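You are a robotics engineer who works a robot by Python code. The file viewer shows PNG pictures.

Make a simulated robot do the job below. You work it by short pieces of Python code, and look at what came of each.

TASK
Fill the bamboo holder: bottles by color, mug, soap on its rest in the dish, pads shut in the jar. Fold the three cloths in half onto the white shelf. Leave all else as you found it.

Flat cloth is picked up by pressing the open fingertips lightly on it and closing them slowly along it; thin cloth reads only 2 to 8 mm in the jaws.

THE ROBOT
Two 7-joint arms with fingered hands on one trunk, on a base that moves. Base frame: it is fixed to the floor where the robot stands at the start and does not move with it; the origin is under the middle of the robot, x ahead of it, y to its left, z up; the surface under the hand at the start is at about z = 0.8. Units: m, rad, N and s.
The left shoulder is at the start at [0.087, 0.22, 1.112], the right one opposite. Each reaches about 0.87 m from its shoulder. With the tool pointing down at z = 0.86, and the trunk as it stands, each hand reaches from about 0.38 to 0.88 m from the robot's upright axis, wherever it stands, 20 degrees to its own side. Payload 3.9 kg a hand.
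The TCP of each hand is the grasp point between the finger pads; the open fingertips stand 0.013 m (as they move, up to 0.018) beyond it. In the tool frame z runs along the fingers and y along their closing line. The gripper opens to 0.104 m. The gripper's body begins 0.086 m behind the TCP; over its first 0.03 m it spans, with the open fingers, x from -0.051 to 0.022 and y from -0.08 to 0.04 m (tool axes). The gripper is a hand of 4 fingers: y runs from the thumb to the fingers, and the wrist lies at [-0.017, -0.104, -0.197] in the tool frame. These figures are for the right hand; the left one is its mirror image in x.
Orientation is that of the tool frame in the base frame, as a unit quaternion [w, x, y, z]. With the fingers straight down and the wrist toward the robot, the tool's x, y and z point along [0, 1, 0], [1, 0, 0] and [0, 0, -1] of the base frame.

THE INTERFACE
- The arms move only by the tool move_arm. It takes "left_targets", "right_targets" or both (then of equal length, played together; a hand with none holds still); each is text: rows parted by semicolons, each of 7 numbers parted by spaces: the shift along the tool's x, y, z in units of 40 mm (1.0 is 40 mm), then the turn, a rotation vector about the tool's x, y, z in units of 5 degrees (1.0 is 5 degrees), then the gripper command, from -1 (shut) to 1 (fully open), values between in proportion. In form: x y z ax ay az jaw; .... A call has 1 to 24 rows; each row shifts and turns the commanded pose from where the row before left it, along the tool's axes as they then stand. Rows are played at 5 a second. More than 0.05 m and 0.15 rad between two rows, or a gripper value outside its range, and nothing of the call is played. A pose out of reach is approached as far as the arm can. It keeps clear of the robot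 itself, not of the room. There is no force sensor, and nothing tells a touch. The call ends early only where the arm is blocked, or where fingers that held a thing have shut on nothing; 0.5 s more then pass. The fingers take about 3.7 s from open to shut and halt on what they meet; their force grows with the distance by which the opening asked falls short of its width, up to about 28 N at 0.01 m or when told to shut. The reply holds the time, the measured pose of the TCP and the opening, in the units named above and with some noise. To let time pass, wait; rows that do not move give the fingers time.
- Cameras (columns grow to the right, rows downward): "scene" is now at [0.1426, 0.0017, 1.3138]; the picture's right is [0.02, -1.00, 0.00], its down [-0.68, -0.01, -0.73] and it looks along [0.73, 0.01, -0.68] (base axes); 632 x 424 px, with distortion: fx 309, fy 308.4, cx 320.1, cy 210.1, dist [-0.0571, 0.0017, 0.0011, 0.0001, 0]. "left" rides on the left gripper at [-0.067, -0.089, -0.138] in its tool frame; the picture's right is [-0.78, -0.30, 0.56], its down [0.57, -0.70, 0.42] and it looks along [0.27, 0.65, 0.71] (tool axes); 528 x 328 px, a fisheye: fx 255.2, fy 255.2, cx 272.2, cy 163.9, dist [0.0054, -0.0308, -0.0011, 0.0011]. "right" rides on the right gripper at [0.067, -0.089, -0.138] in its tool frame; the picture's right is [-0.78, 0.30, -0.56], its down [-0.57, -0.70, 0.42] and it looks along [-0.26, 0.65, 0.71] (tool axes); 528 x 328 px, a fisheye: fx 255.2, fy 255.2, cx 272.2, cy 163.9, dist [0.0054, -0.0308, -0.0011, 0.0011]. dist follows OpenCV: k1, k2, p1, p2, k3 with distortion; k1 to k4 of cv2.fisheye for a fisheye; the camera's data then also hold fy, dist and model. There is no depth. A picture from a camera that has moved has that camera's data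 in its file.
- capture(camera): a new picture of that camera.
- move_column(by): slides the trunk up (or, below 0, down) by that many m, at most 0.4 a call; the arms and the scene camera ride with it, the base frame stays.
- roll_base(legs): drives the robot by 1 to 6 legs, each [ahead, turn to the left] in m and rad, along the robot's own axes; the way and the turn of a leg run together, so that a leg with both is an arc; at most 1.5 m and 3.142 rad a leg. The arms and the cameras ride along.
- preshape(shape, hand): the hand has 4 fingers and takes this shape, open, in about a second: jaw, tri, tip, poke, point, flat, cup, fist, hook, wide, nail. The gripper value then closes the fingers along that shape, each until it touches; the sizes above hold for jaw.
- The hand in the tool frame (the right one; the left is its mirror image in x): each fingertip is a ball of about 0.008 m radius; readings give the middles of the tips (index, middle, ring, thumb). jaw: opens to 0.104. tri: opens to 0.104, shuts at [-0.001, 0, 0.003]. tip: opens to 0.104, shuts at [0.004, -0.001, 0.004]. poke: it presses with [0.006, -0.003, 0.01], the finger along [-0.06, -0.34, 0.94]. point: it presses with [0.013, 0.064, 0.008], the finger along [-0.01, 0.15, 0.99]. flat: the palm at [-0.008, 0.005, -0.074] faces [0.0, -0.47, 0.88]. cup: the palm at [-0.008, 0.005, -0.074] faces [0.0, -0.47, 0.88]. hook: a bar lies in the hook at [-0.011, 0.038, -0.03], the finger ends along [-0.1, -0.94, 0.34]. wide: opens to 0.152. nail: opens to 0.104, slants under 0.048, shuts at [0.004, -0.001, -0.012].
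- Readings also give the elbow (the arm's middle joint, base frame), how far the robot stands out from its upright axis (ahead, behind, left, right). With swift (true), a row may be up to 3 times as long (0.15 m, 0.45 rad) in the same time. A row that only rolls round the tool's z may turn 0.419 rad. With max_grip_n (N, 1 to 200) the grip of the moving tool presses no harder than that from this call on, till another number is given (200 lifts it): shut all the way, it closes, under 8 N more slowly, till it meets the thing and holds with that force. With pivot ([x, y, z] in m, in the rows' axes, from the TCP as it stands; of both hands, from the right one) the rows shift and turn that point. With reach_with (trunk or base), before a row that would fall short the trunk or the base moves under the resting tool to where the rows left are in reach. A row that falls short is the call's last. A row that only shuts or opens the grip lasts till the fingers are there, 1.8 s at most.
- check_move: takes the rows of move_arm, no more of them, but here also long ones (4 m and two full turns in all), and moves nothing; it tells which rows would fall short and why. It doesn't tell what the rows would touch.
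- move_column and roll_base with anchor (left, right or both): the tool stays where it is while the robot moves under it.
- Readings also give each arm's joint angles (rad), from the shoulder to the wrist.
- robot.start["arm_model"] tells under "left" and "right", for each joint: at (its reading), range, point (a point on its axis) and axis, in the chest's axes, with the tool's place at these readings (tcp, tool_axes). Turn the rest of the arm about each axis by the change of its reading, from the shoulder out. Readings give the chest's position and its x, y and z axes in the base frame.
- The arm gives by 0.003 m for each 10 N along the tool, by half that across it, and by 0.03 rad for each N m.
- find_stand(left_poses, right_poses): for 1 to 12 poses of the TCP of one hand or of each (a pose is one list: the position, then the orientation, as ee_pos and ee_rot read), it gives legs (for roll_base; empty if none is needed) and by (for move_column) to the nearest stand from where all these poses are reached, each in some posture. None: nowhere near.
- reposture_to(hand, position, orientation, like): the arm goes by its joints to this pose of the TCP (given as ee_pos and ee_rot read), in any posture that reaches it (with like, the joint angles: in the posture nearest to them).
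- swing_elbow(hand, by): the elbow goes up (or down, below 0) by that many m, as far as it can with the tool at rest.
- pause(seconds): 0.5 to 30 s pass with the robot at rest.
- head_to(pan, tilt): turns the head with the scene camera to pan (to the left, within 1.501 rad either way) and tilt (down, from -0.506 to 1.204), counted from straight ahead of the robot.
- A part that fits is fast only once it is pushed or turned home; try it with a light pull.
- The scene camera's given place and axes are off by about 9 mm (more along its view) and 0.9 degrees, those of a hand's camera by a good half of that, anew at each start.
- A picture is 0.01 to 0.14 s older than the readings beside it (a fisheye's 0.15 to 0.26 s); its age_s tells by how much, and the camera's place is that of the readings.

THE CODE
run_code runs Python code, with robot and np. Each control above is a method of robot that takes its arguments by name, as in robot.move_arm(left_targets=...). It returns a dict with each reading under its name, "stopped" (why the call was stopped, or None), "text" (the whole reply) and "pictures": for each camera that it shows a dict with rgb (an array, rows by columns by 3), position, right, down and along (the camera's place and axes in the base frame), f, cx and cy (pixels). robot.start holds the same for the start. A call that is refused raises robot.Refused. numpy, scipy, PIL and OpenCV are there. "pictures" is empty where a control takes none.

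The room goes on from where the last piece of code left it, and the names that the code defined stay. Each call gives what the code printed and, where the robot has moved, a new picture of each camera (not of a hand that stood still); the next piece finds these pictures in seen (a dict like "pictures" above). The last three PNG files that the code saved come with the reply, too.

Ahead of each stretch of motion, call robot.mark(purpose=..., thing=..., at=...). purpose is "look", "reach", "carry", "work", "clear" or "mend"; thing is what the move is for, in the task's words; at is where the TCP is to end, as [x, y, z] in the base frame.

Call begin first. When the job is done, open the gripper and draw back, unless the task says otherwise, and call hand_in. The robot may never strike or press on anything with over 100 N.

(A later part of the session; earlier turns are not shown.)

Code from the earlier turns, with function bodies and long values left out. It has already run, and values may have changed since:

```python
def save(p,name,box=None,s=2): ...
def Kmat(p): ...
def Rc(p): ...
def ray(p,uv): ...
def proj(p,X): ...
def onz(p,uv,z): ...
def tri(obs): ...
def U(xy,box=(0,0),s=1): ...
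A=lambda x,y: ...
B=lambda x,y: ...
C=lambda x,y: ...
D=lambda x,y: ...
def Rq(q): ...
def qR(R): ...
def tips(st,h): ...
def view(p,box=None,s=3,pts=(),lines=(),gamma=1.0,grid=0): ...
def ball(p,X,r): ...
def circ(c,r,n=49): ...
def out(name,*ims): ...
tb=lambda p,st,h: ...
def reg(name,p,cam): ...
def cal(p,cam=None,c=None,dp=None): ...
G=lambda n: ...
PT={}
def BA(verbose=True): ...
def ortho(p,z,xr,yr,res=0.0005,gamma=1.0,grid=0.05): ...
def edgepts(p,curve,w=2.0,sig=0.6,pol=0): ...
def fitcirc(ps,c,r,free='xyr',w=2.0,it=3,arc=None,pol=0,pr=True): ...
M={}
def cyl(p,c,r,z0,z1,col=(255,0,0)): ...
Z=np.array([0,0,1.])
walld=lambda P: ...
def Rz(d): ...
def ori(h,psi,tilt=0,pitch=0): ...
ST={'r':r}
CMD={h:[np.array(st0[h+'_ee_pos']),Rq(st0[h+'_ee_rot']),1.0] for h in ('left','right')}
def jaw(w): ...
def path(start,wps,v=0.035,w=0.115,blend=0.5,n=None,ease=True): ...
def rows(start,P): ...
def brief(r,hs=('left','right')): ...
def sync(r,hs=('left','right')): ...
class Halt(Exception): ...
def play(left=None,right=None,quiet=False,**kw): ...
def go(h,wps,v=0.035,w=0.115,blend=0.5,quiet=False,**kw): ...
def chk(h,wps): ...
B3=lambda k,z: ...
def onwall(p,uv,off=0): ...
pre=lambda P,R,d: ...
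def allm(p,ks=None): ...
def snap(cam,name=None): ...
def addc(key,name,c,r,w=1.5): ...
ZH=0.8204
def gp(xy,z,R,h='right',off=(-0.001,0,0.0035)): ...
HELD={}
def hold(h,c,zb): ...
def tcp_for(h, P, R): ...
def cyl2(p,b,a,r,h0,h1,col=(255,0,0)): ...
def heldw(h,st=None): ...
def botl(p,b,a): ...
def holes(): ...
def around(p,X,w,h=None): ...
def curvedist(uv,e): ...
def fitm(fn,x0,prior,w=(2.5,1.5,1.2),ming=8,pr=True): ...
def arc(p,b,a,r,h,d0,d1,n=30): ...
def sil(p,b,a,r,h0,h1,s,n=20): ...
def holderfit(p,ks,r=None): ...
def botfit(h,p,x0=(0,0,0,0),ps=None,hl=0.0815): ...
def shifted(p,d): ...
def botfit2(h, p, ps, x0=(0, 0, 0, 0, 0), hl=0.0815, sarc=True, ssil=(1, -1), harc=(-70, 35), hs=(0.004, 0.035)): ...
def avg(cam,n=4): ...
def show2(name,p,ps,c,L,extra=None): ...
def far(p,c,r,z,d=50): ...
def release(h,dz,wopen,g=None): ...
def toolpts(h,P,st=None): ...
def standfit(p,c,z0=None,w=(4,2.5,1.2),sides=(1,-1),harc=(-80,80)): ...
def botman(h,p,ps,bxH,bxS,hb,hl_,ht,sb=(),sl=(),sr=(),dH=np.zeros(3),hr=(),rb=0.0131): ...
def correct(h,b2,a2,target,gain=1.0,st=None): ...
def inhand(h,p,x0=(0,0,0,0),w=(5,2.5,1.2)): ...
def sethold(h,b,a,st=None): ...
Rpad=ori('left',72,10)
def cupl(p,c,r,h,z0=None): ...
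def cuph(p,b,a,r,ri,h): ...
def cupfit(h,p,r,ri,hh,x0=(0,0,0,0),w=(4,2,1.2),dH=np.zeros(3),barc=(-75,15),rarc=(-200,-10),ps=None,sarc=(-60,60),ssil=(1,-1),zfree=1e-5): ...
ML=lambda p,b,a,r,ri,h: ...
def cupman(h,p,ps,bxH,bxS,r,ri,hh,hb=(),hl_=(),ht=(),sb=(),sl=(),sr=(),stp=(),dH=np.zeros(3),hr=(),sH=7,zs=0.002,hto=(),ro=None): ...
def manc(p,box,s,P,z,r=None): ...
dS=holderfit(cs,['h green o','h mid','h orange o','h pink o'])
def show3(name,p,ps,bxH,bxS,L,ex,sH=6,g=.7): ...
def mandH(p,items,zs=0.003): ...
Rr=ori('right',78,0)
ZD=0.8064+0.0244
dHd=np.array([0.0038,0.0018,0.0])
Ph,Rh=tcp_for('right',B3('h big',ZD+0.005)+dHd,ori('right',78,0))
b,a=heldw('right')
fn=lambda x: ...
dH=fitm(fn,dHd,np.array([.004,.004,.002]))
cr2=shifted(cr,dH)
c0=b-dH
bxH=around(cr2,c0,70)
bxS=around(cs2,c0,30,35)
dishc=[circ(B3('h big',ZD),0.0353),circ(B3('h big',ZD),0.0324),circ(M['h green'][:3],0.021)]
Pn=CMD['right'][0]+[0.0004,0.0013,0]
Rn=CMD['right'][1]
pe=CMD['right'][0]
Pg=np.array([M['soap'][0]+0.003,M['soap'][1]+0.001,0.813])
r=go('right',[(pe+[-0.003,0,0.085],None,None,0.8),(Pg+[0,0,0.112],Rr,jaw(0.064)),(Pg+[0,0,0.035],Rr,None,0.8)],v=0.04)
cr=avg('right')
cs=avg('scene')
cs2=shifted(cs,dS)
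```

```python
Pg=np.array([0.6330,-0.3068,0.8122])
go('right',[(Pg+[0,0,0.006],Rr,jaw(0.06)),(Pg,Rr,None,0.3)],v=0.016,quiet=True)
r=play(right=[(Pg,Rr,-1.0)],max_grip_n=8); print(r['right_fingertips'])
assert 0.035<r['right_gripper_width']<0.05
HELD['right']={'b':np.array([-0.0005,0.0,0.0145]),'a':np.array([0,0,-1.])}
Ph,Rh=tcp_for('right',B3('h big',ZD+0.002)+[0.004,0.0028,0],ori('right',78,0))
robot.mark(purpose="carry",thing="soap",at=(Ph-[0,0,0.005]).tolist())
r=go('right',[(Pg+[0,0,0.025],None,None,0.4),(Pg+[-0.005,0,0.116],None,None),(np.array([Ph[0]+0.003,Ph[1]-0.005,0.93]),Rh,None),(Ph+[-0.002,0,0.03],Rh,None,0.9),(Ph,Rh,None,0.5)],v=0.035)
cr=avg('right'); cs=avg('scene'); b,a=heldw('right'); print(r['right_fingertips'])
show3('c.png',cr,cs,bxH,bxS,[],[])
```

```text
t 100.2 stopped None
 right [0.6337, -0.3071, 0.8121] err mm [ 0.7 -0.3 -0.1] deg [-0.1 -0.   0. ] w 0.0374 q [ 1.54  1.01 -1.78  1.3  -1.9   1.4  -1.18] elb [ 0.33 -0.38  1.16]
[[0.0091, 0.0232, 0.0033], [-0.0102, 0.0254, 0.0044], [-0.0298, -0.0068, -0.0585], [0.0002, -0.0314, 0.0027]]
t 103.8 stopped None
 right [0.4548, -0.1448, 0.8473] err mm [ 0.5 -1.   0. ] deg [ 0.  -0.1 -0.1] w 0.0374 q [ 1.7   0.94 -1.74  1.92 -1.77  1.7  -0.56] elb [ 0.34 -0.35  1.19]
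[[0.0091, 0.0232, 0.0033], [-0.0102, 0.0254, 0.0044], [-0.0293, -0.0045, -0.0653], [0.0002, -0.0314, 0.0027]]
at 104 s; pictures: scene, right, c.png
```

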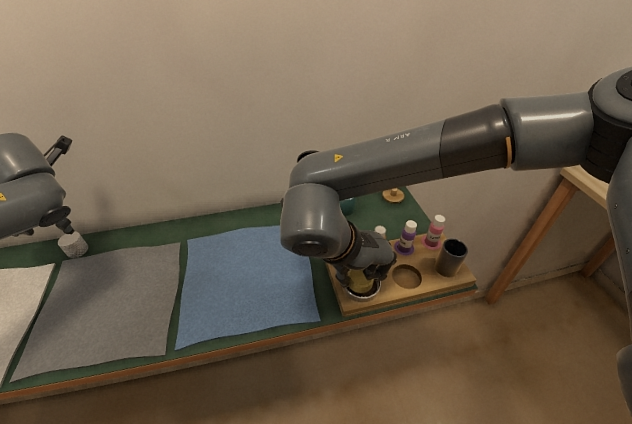

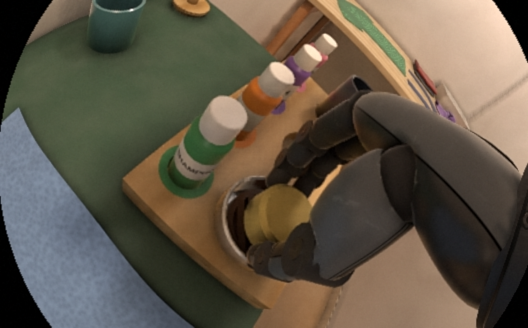

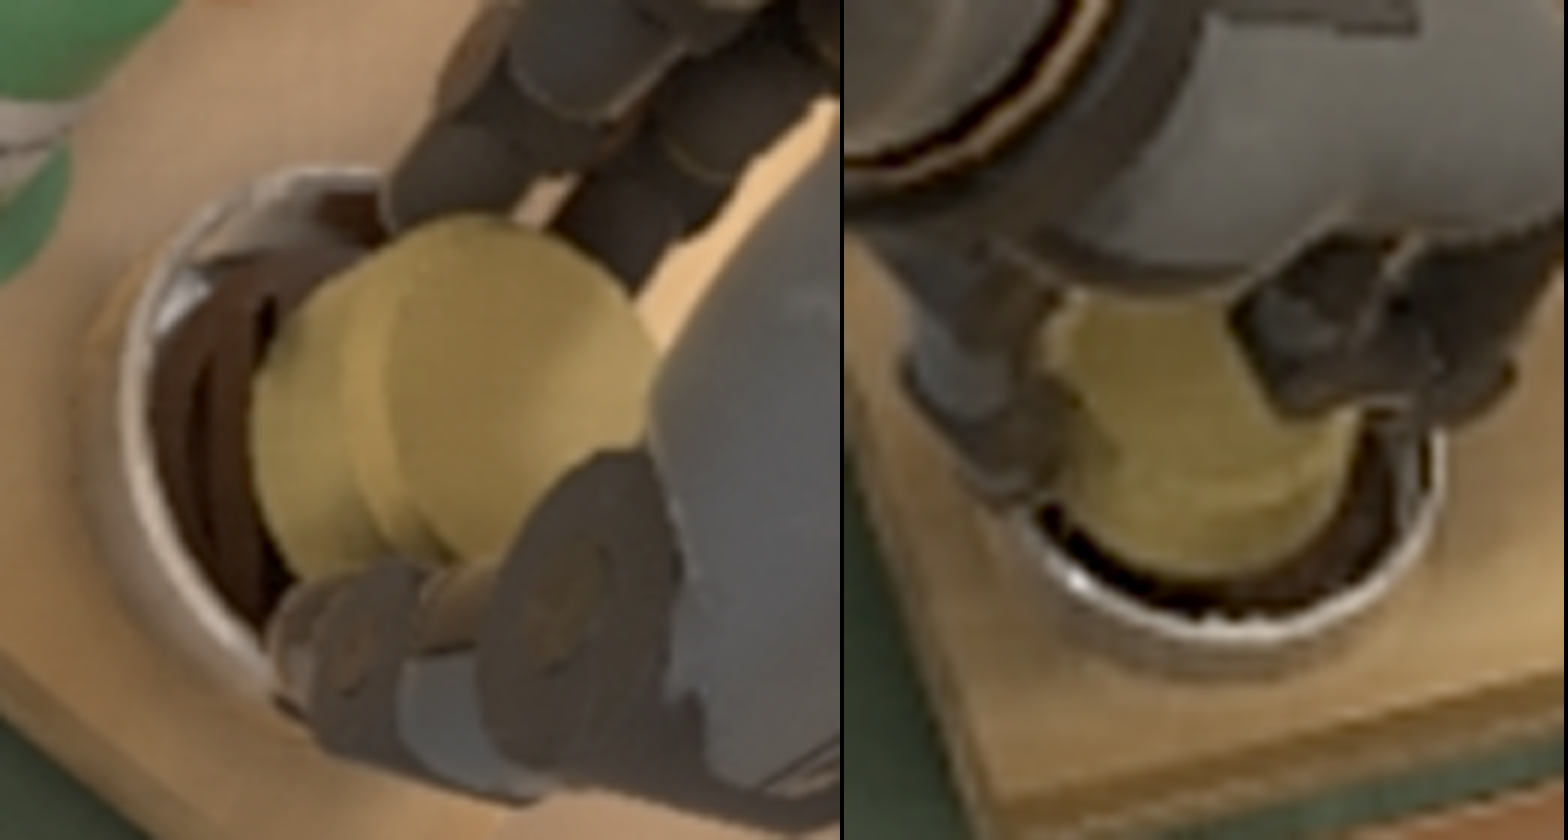

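```python
Pn=CMD['right'][0]+[0.0012,-0.0015,0]; Rn=CMD['right'][1]
r=play(right=[(Pn-[0,0,d],Rn,-1) for d in (0.001,0.003,0.005,0.0055)])
pe=CMD['right'][0]
robot.mark(purpose="clear",thing="soap",at=(pe+[0,0,0.085]).tolist())
r=play(right=[(pe,Rn,jaw(0.058))])
cr=avg('right'); cs=avg('scene')
show3('c.png',cr,cs,bxH,bxS,[],[])
```

```text
t 104.9 stopped None
 right [0.456, -0.1462, 0.8415] err mm [ 0.5 -0.9 -0.3] deg [ 0.1 -0.1  0. ] w 0.0374 q [ 1.69  0.93 -1.74  1.92 -1.78  1.7  -0.56] elb [ 0.34 -0.35  1.19]
t 106.6 stopped None
 right [0.4559, -0.1467, 0.8416] err mm [ 0.4 -1.4 -0.2] deg [ 0.  -0.1 -0.1] w 0.0607 q [ 1.69  0.93 -1.74  1.92 -1.78  1.7  -0.56] elb [ 0.34 -0.35  1.19]
at 107 s; pictures: scene, right, c.png
```

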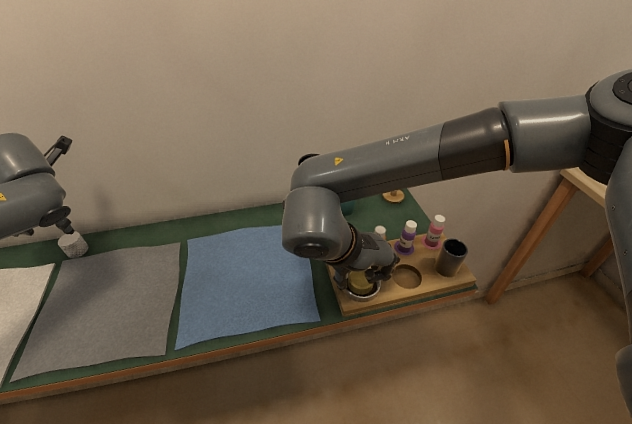

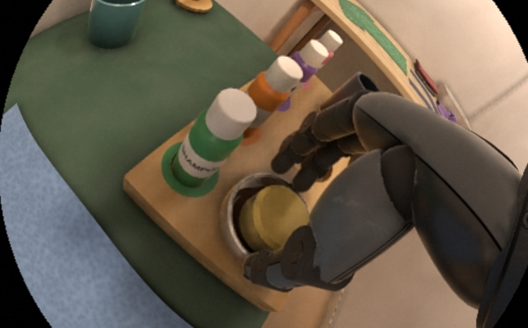

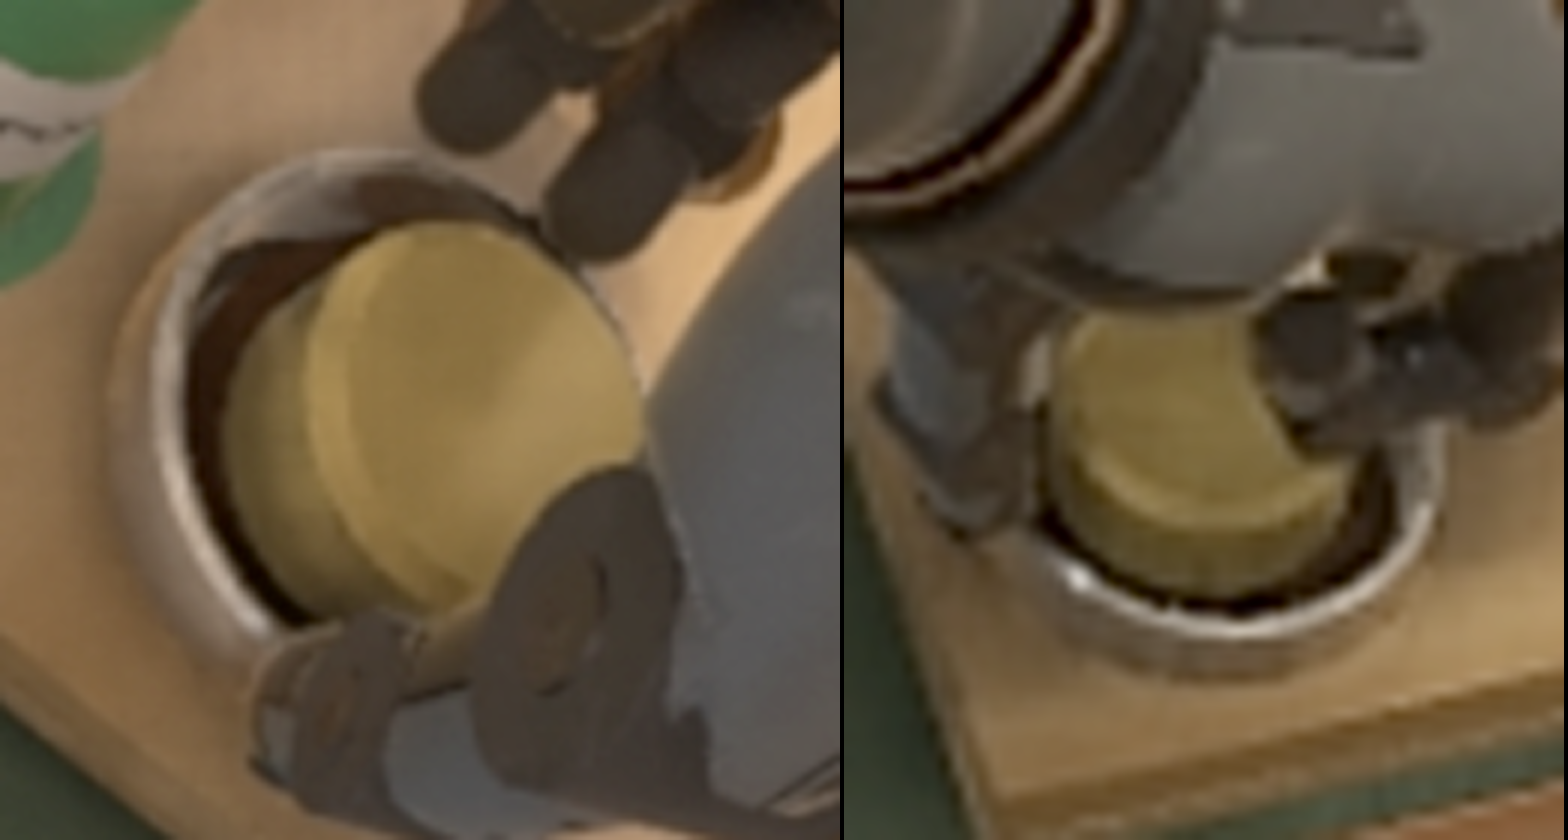

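```python
Rj=ori('right',72,6)
Pg=gp(M['jar'][:2]+[0.003,0.001],0.840,Rj,off=(0,0,0.0035))
robot.mark(purpose="reach",thing="jar",at=Pg.tolist())
r=go('right',[(pe+[-0.003,0,0.085],None,None,0.8),(pre(Pg,Rj,0.08)+[-0.015,0,0],Rj,jaw(0.074)),(pre(Pg,Rj,0.04),Rj,None,0.8)],v=0.04)
cr=avg('right'); cs=avg('scene')
out('a.png',view(cr,(130,110,400,328),5,gamma=.8,lines=cupl(cr,M['jar'][:2]+[0.003,0.001],0.0275,0.05,0.7985)+tb(cr,ST['r'],'right')))
out('b.png',view(cs,bxS,12,gamma=.7))
```

```text
t 109.3 stopped None
 right [0.687, -0.1693, 0.8835] err mm [ 0.2 -0.9  0.2] deg [ 0.1 -0.1  0.1] w 0.0751 q [ 1.67  0.74 -1.7   1.13 -1.87  1.46 -1.18] elb [ 0.36 -0.3   1.18]
at 109 s; pictures: scene, right, a.png, b.png
```

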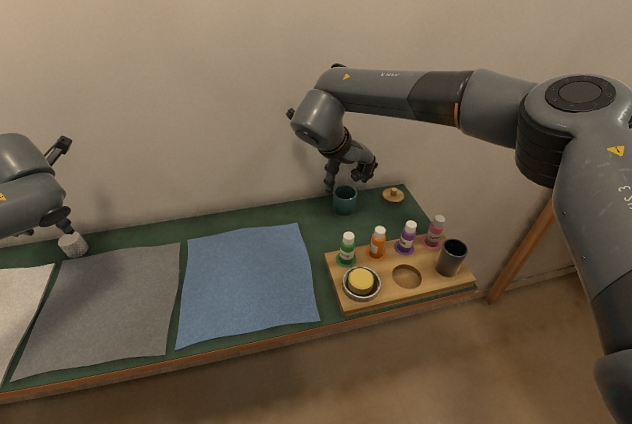

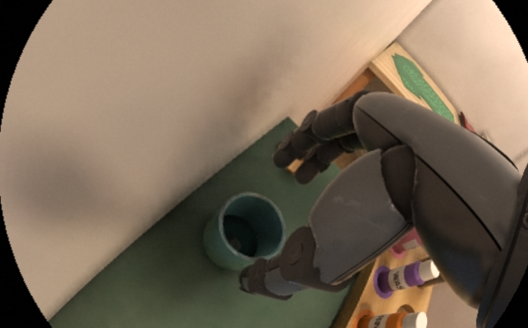

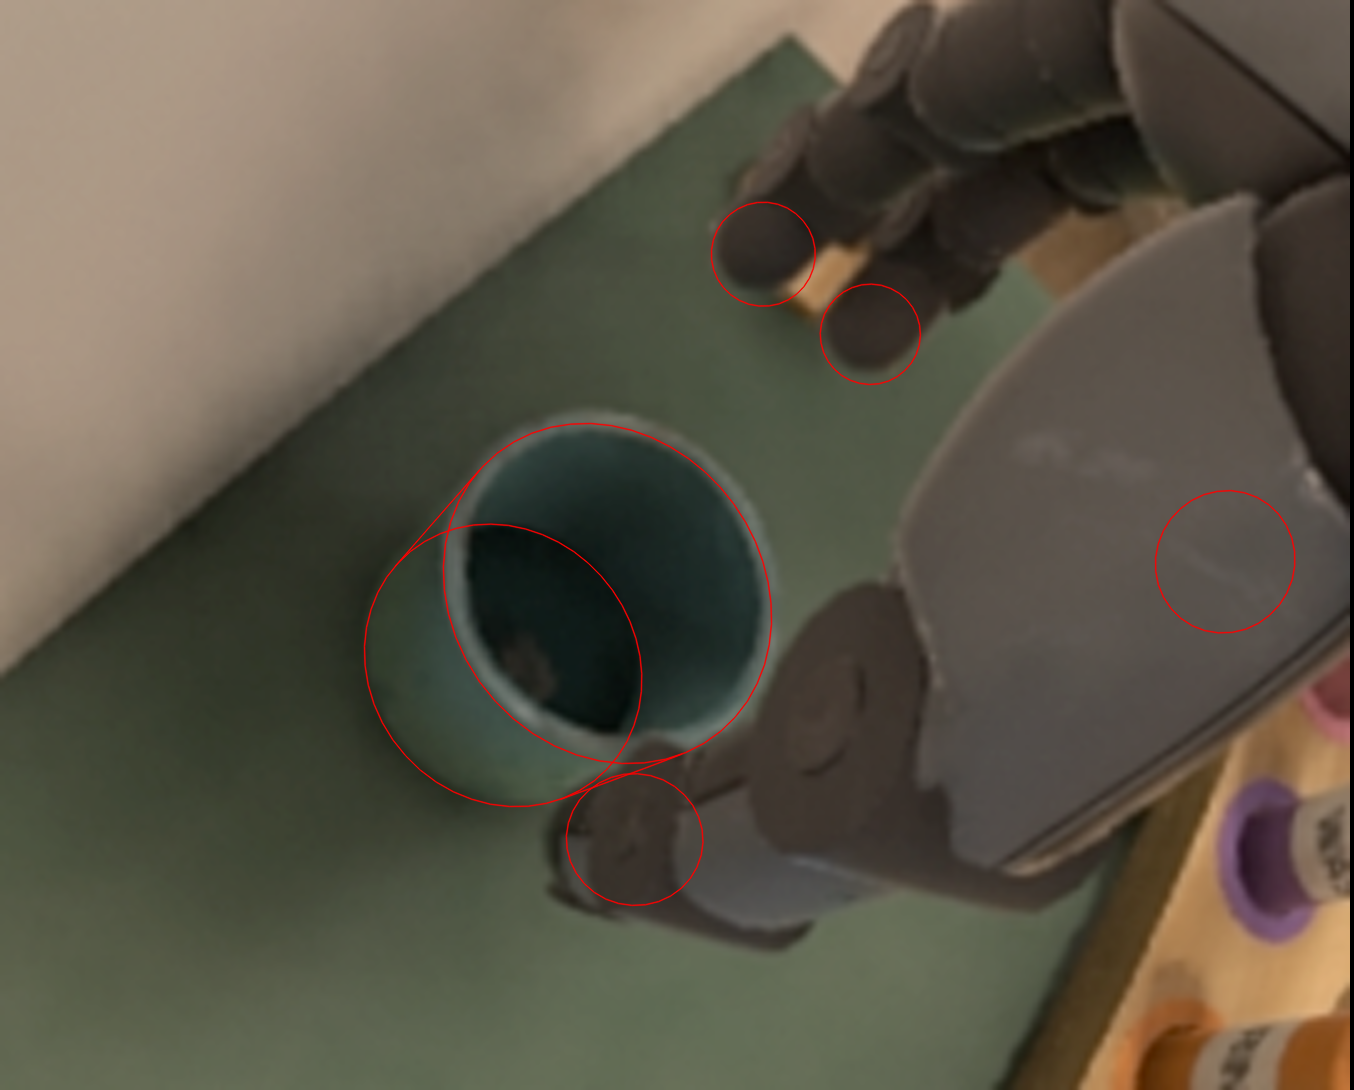

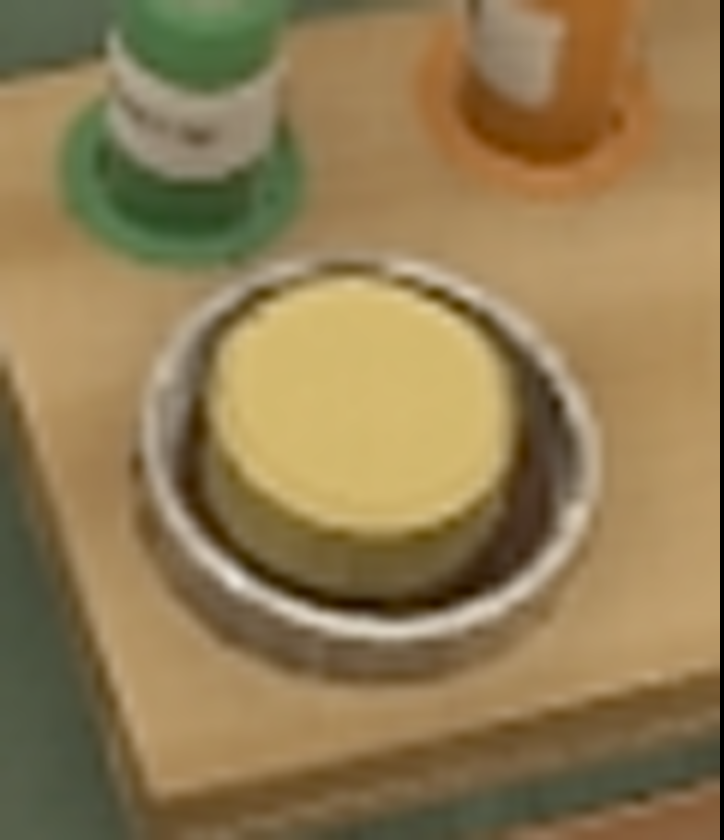

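```python
xj=fitcirc([cr],[0.6913,-0.1672,0.8495],0.0247,'xyr',w=2.0)
Pg=gp(xj,0.8395,Rj,off=(-0.0005,-0.001,0.0035))
robot.mark(purpose="reach",thing="jar",at=Pg.tolist())
go('right',[(Pg,Rj,jaw(0.068))],v=0.018,quiet=True)
r=play(right=[(Pg,Rj,-1.0)],max_grip_n=12); print(r['right_fingertips'])
assert 0.04<r['right_gripper_width']<0.06
hold('right',xj,0.799)
Ph,Rh=tcp_for('right',B3('h mid',ZH+0.006)+[0.0035,0.0015,0],ori('right',58,6))
robot.mark(purpose="carry",thing="jar",at=(Ph-[0,0,0.019]).tolist())
r=go('right',[(Pg+[-0.008,0,0.035],None,None,0.6),(Pg+[-0.05,-0.015,0.112],None,None),(np.array([Ph[0]+0.003,Ph[1],0.956]),Rh,None),(Ph+[-0.002,0,0.035],Rh,None,0.8),(Ph,Rh,None,0.5)],v=0.035)
cr=avg('right'); cs=avg('scene'); b,a=heldw('right'); print(r['right_fingertips'])
fn=lambda x:[(cr,arc(cr,M[k][:3]+x,Z,0.021,0,-100,100,40)) for k in ['h green','h orange','h purple']]+[(cr,arc(cr,M['h mid'][:3]+x,Z,0.0286,0,-100,-10,30))]
dH=fitm(fn,[0.003,0.001,0],np.array([.004,.004,.002]),w=(4,2,1.2))
cr2=shifted(cr,dH); cs2=shifted(cs,dS); c0=b-dH+a*0.015; bxH=around(cr2,c0,70); bxS=around(cs2,c0,30,35)
show3('b.png',cr2,cs2,bxH,bxS,ML(cr2,b-dH,a,.0275,.0247,.05)+ML(cs2,b-dH,a,.0275,.0247,.05),holes()); show3('c.png',cr2,cs2,bxH,bxS,[],[])
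out('a.png',view(cr2,(40,100,340,328),4,gamma=.6,lines=holes()))
print(b-dH,a,M['h mid'])
```

```text
[ 0.6916 -0.1676  0.8495  0.0249] med res 0.24 n 69
t 112.4 stopped None
 right [0.6928, -0.1692, 0.8432] err mm [ 0.7 -0.7  0.2] deg [ 0.1 -0.1  0.1] w 0.0470 q [ 1.61  0.69 -1.71  1.07 -1.9   1.41 -1.16] elb [ 0.37 -0.29  1.16]
[[0.0087, 0.0277, 0.004], [-0.0105, 0.0296, 0.0041], [-0.0298, -0.0075, -0.0606], [0.0, -0.0356, 0.0028]]
t 115.9 stopped None
 right [0.4601, -0.2409, 0.8698] err mm [ 0.1 -1.2 -0.6] deg [ 0.2  0.  -0.1] w 0.0466 q [ 1.7   1.47 -1.78  2.25 -2.06  1.44 -0.97] elb [ 0.23 -0.46  1.21]
[[0.0087, 0.0277, 0.004], [-0.0105, 0.0296, 0.0041], [-0.0305, -0.0055, -0.0645], [0.0, -0.0356, 0.0028]]
fit mm [1.9 0.9 1.4] med res px 0.25 [40, 40, 40, 22]
[ 0.4575 -0.2409  0.8243] [ 0.0003 -0.003   1.    ] [ 0.4558 -0.2404  0.8204  0.0286]
at 116 s; pictures: scene, right, b.png, c.png, a.png
```

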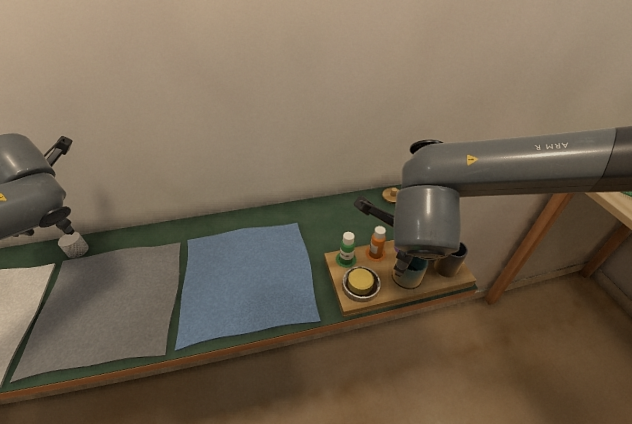

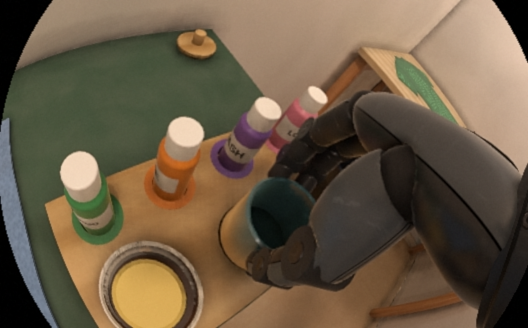

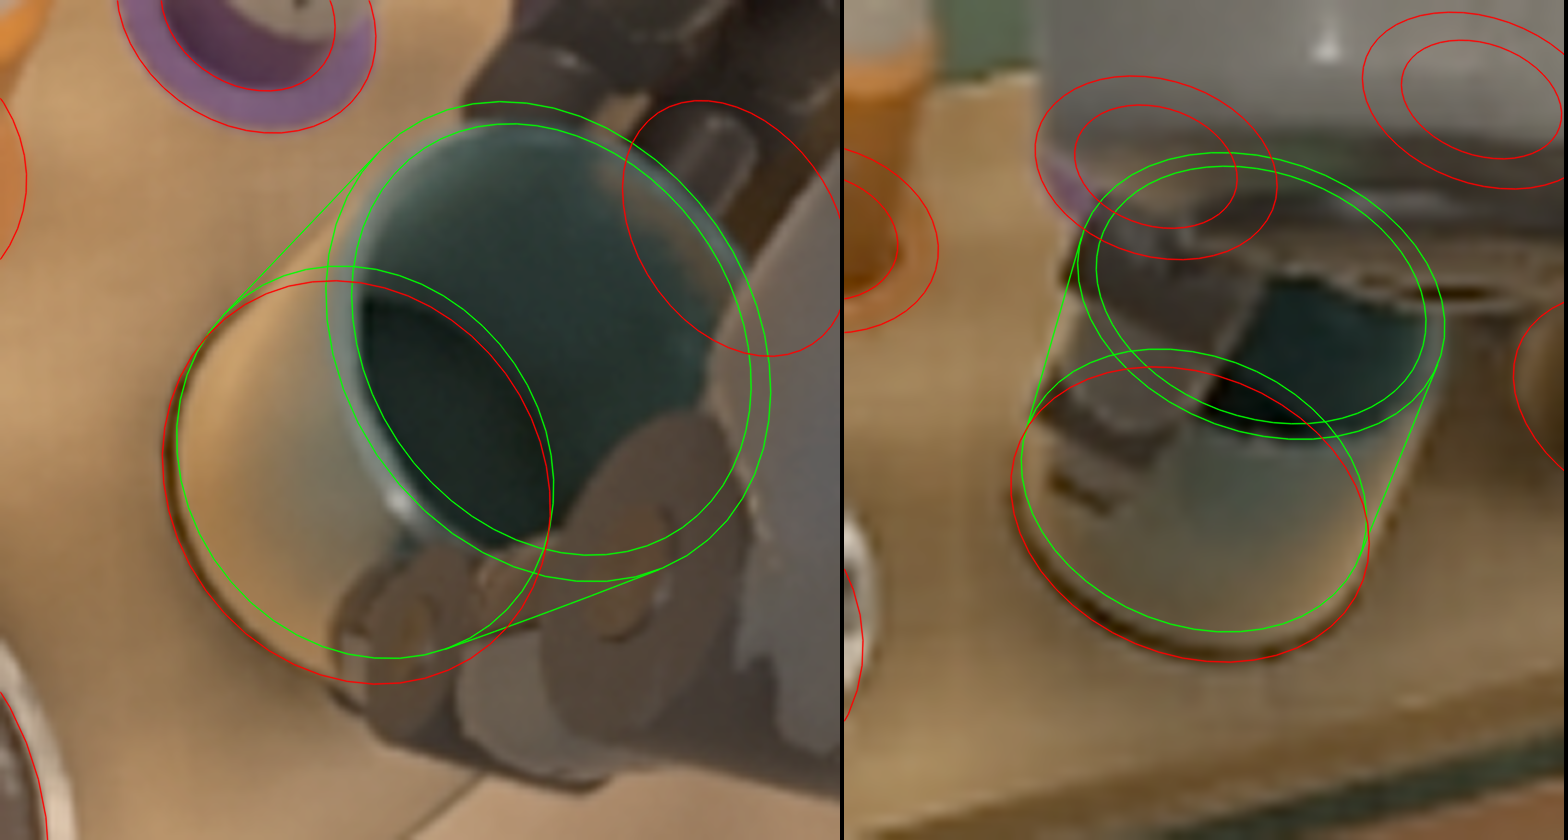

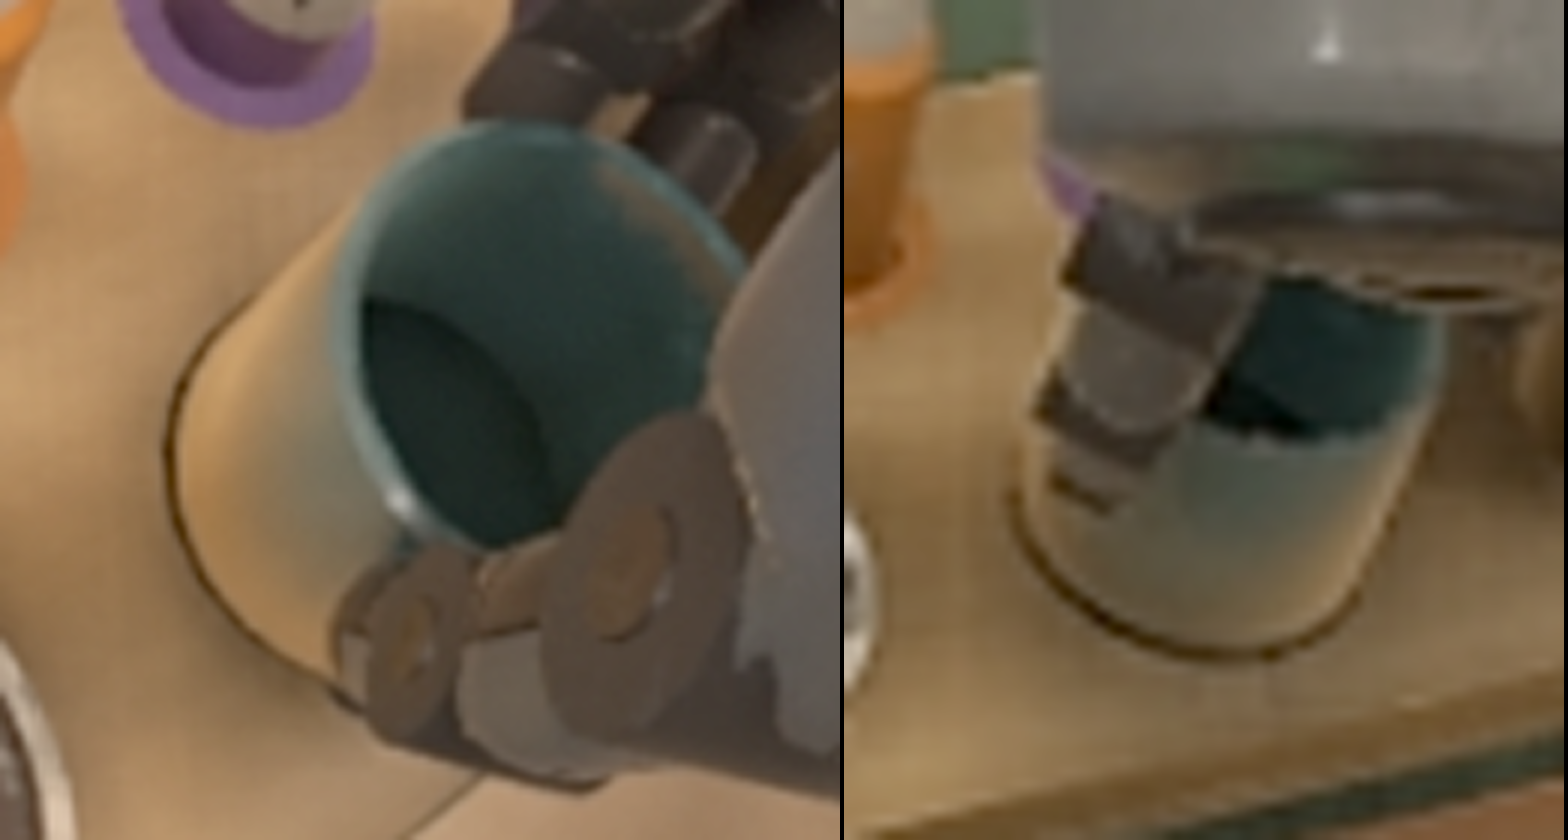

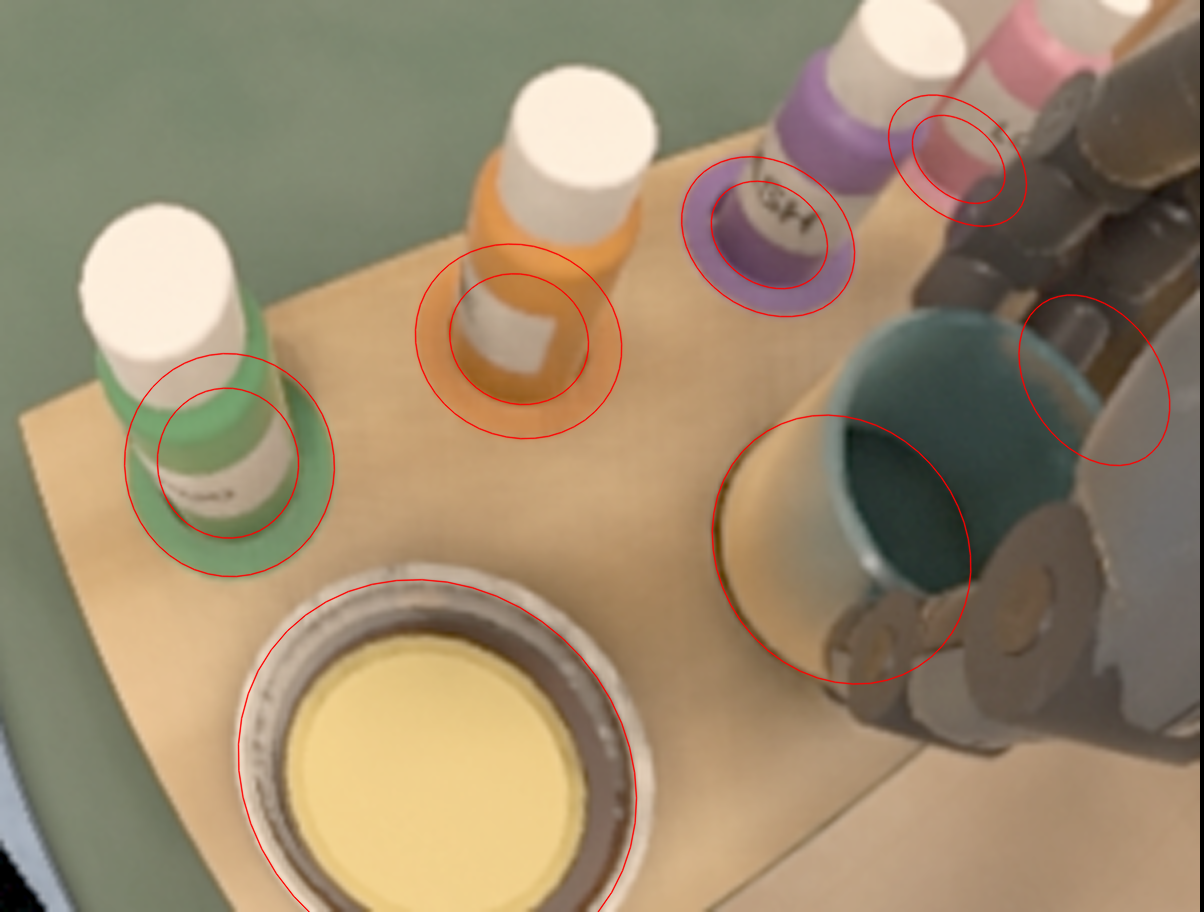

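```python
b2,a2,L=cupman('right',cr2,cs2,bxH,bxS,0.0278,0.0247,0.05,hb=[(197,375),(178,450),(190,530),(230,605),(290,660),(330,678)],hl_=[(225,328),(270,280),(340,210)],
 hto=[(328,300),(345,215),(400,155),(490,120),(570,125),(660,175),(740,255),(340,410),(385,510)],ro=0.0278,
 sb=[(1025,500),(1060,575),(1130,625),(1220,647),(1300,632),(1345,595)],sr=[(1375,530),(1410,460)],stp=[(1230,428),(1300,438),(1370,425),(1420,380)],dH=dH,sH=6,zs=0.002)
print(b2,a2,M['h mid'])
show3('b.png',cr2,cs2,bxH,bxS,L,holes())
```

```text
[-2.9  1.8 -2.9  2.1  1.5] [ 0.2  0.2  0.2 -0.2 -0.7 -0.7  0.5  0.7  0.5  0.4 -0.7 -0.  -0.1 -0.6  0.  -1.   0.1 -1.1  0.5 -0.2 -0.2 -0.3 -0.3 -0.1 -0.  -0.6 -0.1 -0.2 -0.6
 -0.8 -0.3  0.2 -0.3  0.2  0.3]
[ 0.4546 -0.2391  0.8258] [0.0001 0.0032 1.    ] [ 0.4558 -0.2404  0.8204  0.0286]
at 116 s; pictures: b.png
```

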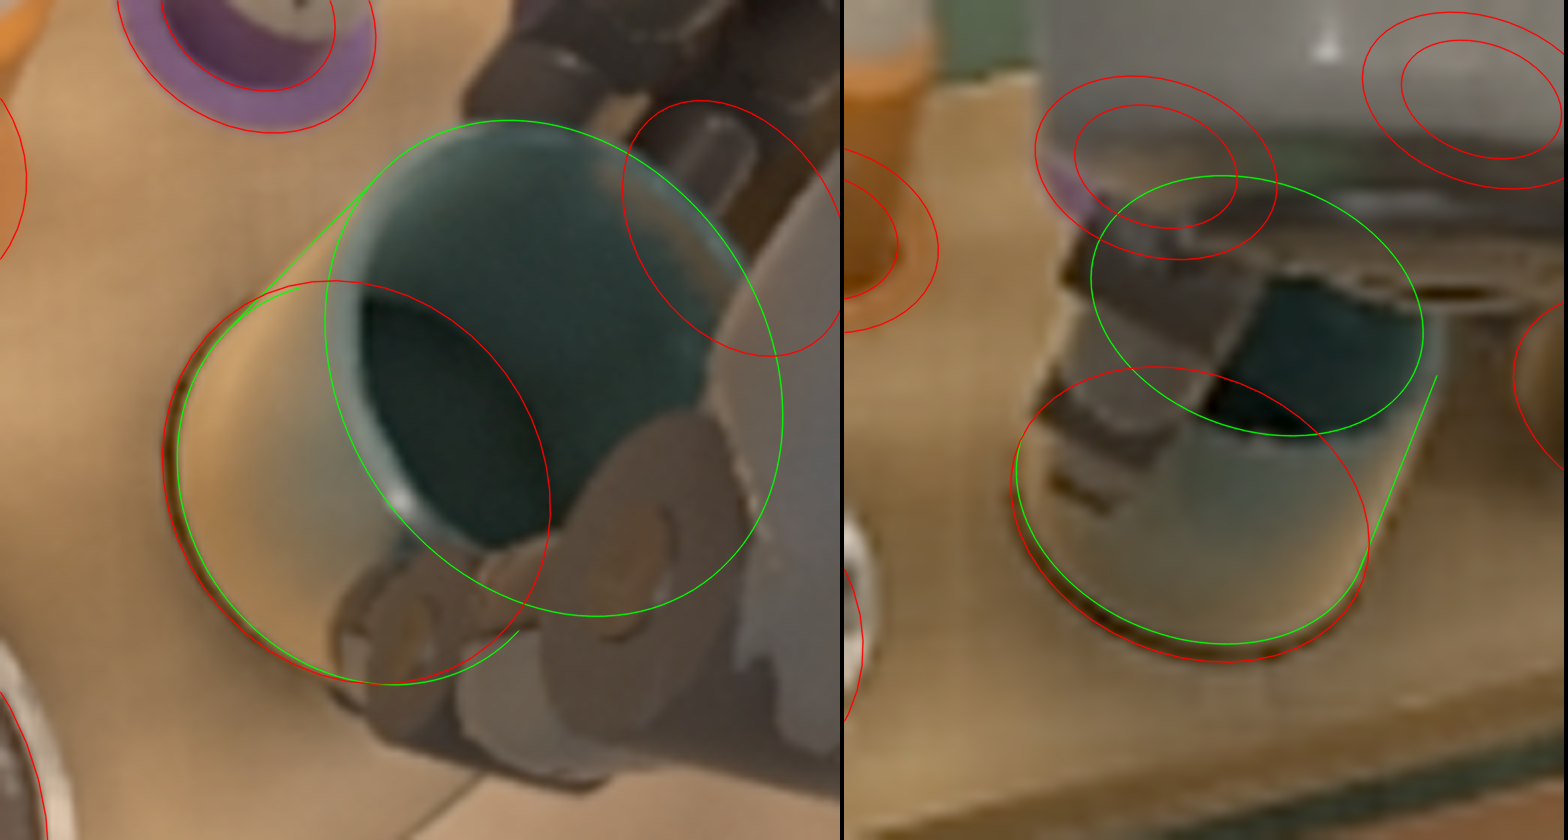

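```python
Pn=CMD['right'][0]+[0.0008,-0.0009,0]; Rn=CMD['right'][1]
r=play(right=[(Pn-[0,0,d],Rn,-1) for d in (0.001,0.003,0.006,0.009,0.012)])
cr=avg('right'); cs=avg('scene')
show3('c.png',cr,cs,bxH,bxS,[],[]); print(r['right_fingertips'])
```

```text
t 117.3 stopped None
 right [0.4614, -0.2421, 0.858] err mm [ 0.6 -1.5 -0.4] deg [ 0.   0.1 -0.2] w 0.0466 q [ 1.68  1.45 -1.78  2.24 -2.09  1.42 -0.96] elb [ 0.24 -0.45  1.21]
[[0.0087, 0.0277, 0.004], [-0.0105, 0.0296, 0.0041], [-0.0305, -0.0055, -0.0645], [0.0, -0.0356, 0.0028]]
at 117 s; pictures: scene, right, c.png
```

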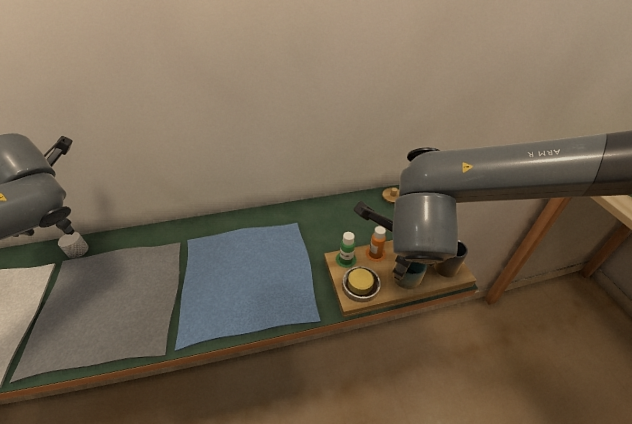

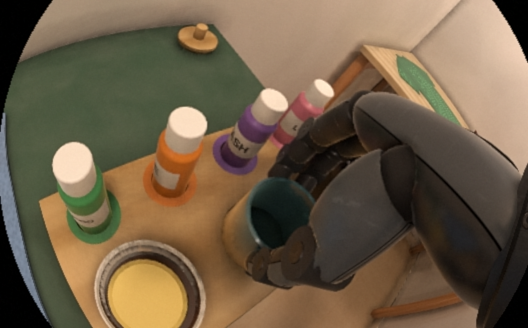

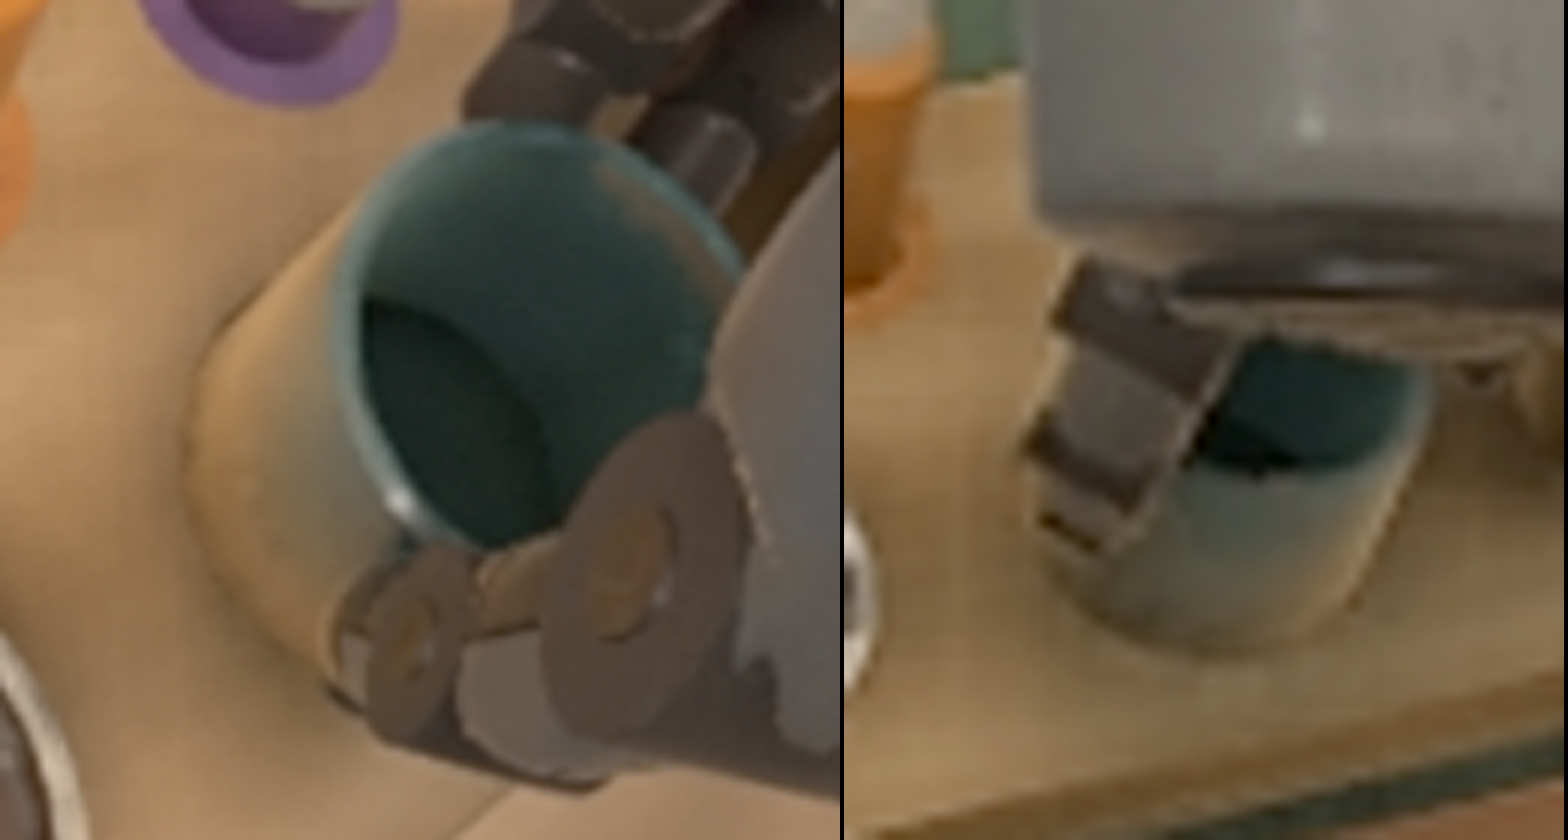

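```python
P,pe=release('right',0.0072,0.06)
play(right=P)
robot.mark(purpose="clear",thing="jar",at=(pe+[0,0,0.07]).tolist())
r=play(right=[(pe,Rn,jaw(0.062))],quiet=True)
cl=avg('left')
xpad=fitcirc([cl],[0.6415,0.444,0.8383],0.022,'xyr',w=3.0)
assert np.linalg.norm(xpad[:2]-[0.6415,0.444])<0.003
Ppad=gp(xpad,0.8315,Rpad,'left',off=(-0.0005,0,0.0035))
Rlid=ori('right',70,10)
Pg=gp([0.7105,-0.300],0.819,Rlid,off=(-0.001,0,0.0035))
robot.mark(purpose="reach",thing="jar lid",at=Pg.tolist())
PR=path(CMD['right'],[(pe+[-0.002,0,0.075],None,None,0.7),(pre(Pg,Rlid,0.1)+[-0.02,0,0],Rlid,jaw(0.036)),(pre(Pg,Rlid,0.035),Rlid,None,0.8)],v=0.04)
PL=path(CMD['left'],[(pre(Ppad,Rpad,0.035),Rpad,jaw(0.062)),(Ppad,Rpad,None,0.7)],n=len(PR))
r=play(left=PL,right=PR)
cr=avg('right'); cs=avg('scene'); cl=avg('left')
out('a.png',view(cr,(170,130,340,310),5,gamma=.8,lines=cupl(cr,[0.7105,-0.3],0.0279,0.01,0.7985)+cupl(cr,[0.7105,-0.3],0.0065,0.016,0.8085)+tb(cr,ST['r'],'right')),view(cl,(200,130,360,310),5,gamma=.9,lines=tb(cl,ST['r'],'left')))
cs2=shifted(cs,dS)
out('b.png',view(cs2,bxS,12,gamma=.7,lines=[circ([*M['h mid'][:2],0.8564],0.0275)]))
```

```text
t 118.1 stopped None
 right [0.4619, -0.2421, 0.8518] err mm [ 1.1 -1.5  0.6] deg [ 0.1 -0.1 -0.1] w 0.0466 q [ 1.66  1.44 -1.79  2.23 -2.11  1.42 -0.94] elb [ 0.24 -0.45  1.21]
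[0.6419 0.4433 0.8383 0.0218] med res 0.23 n 65
t 122.3 stopped None
 left [0.6415, 0.4442, 0.8349] err mm [-0.2  0.9 -0.1] deg [ 0.1 -0.2 -0. ] w 0.0614 q [ 1.12  1.34 -1.41  1.66  0.89 -1.34  2.17] elb [0.25 0.46 1.11]
 right [0.7064, -0.3025, 0.8579] err mm [ 1.1 -0.1  0.8] deg [-0.   0.1  0.2] w 0.0359 q [ 1.57  1.   -1.72  1.18 -1.93  1.21 -1.31] elb [ 0.33 -0.38  1.17]
at 122 s; pictures: scene, right, left, a.png, b.png
```

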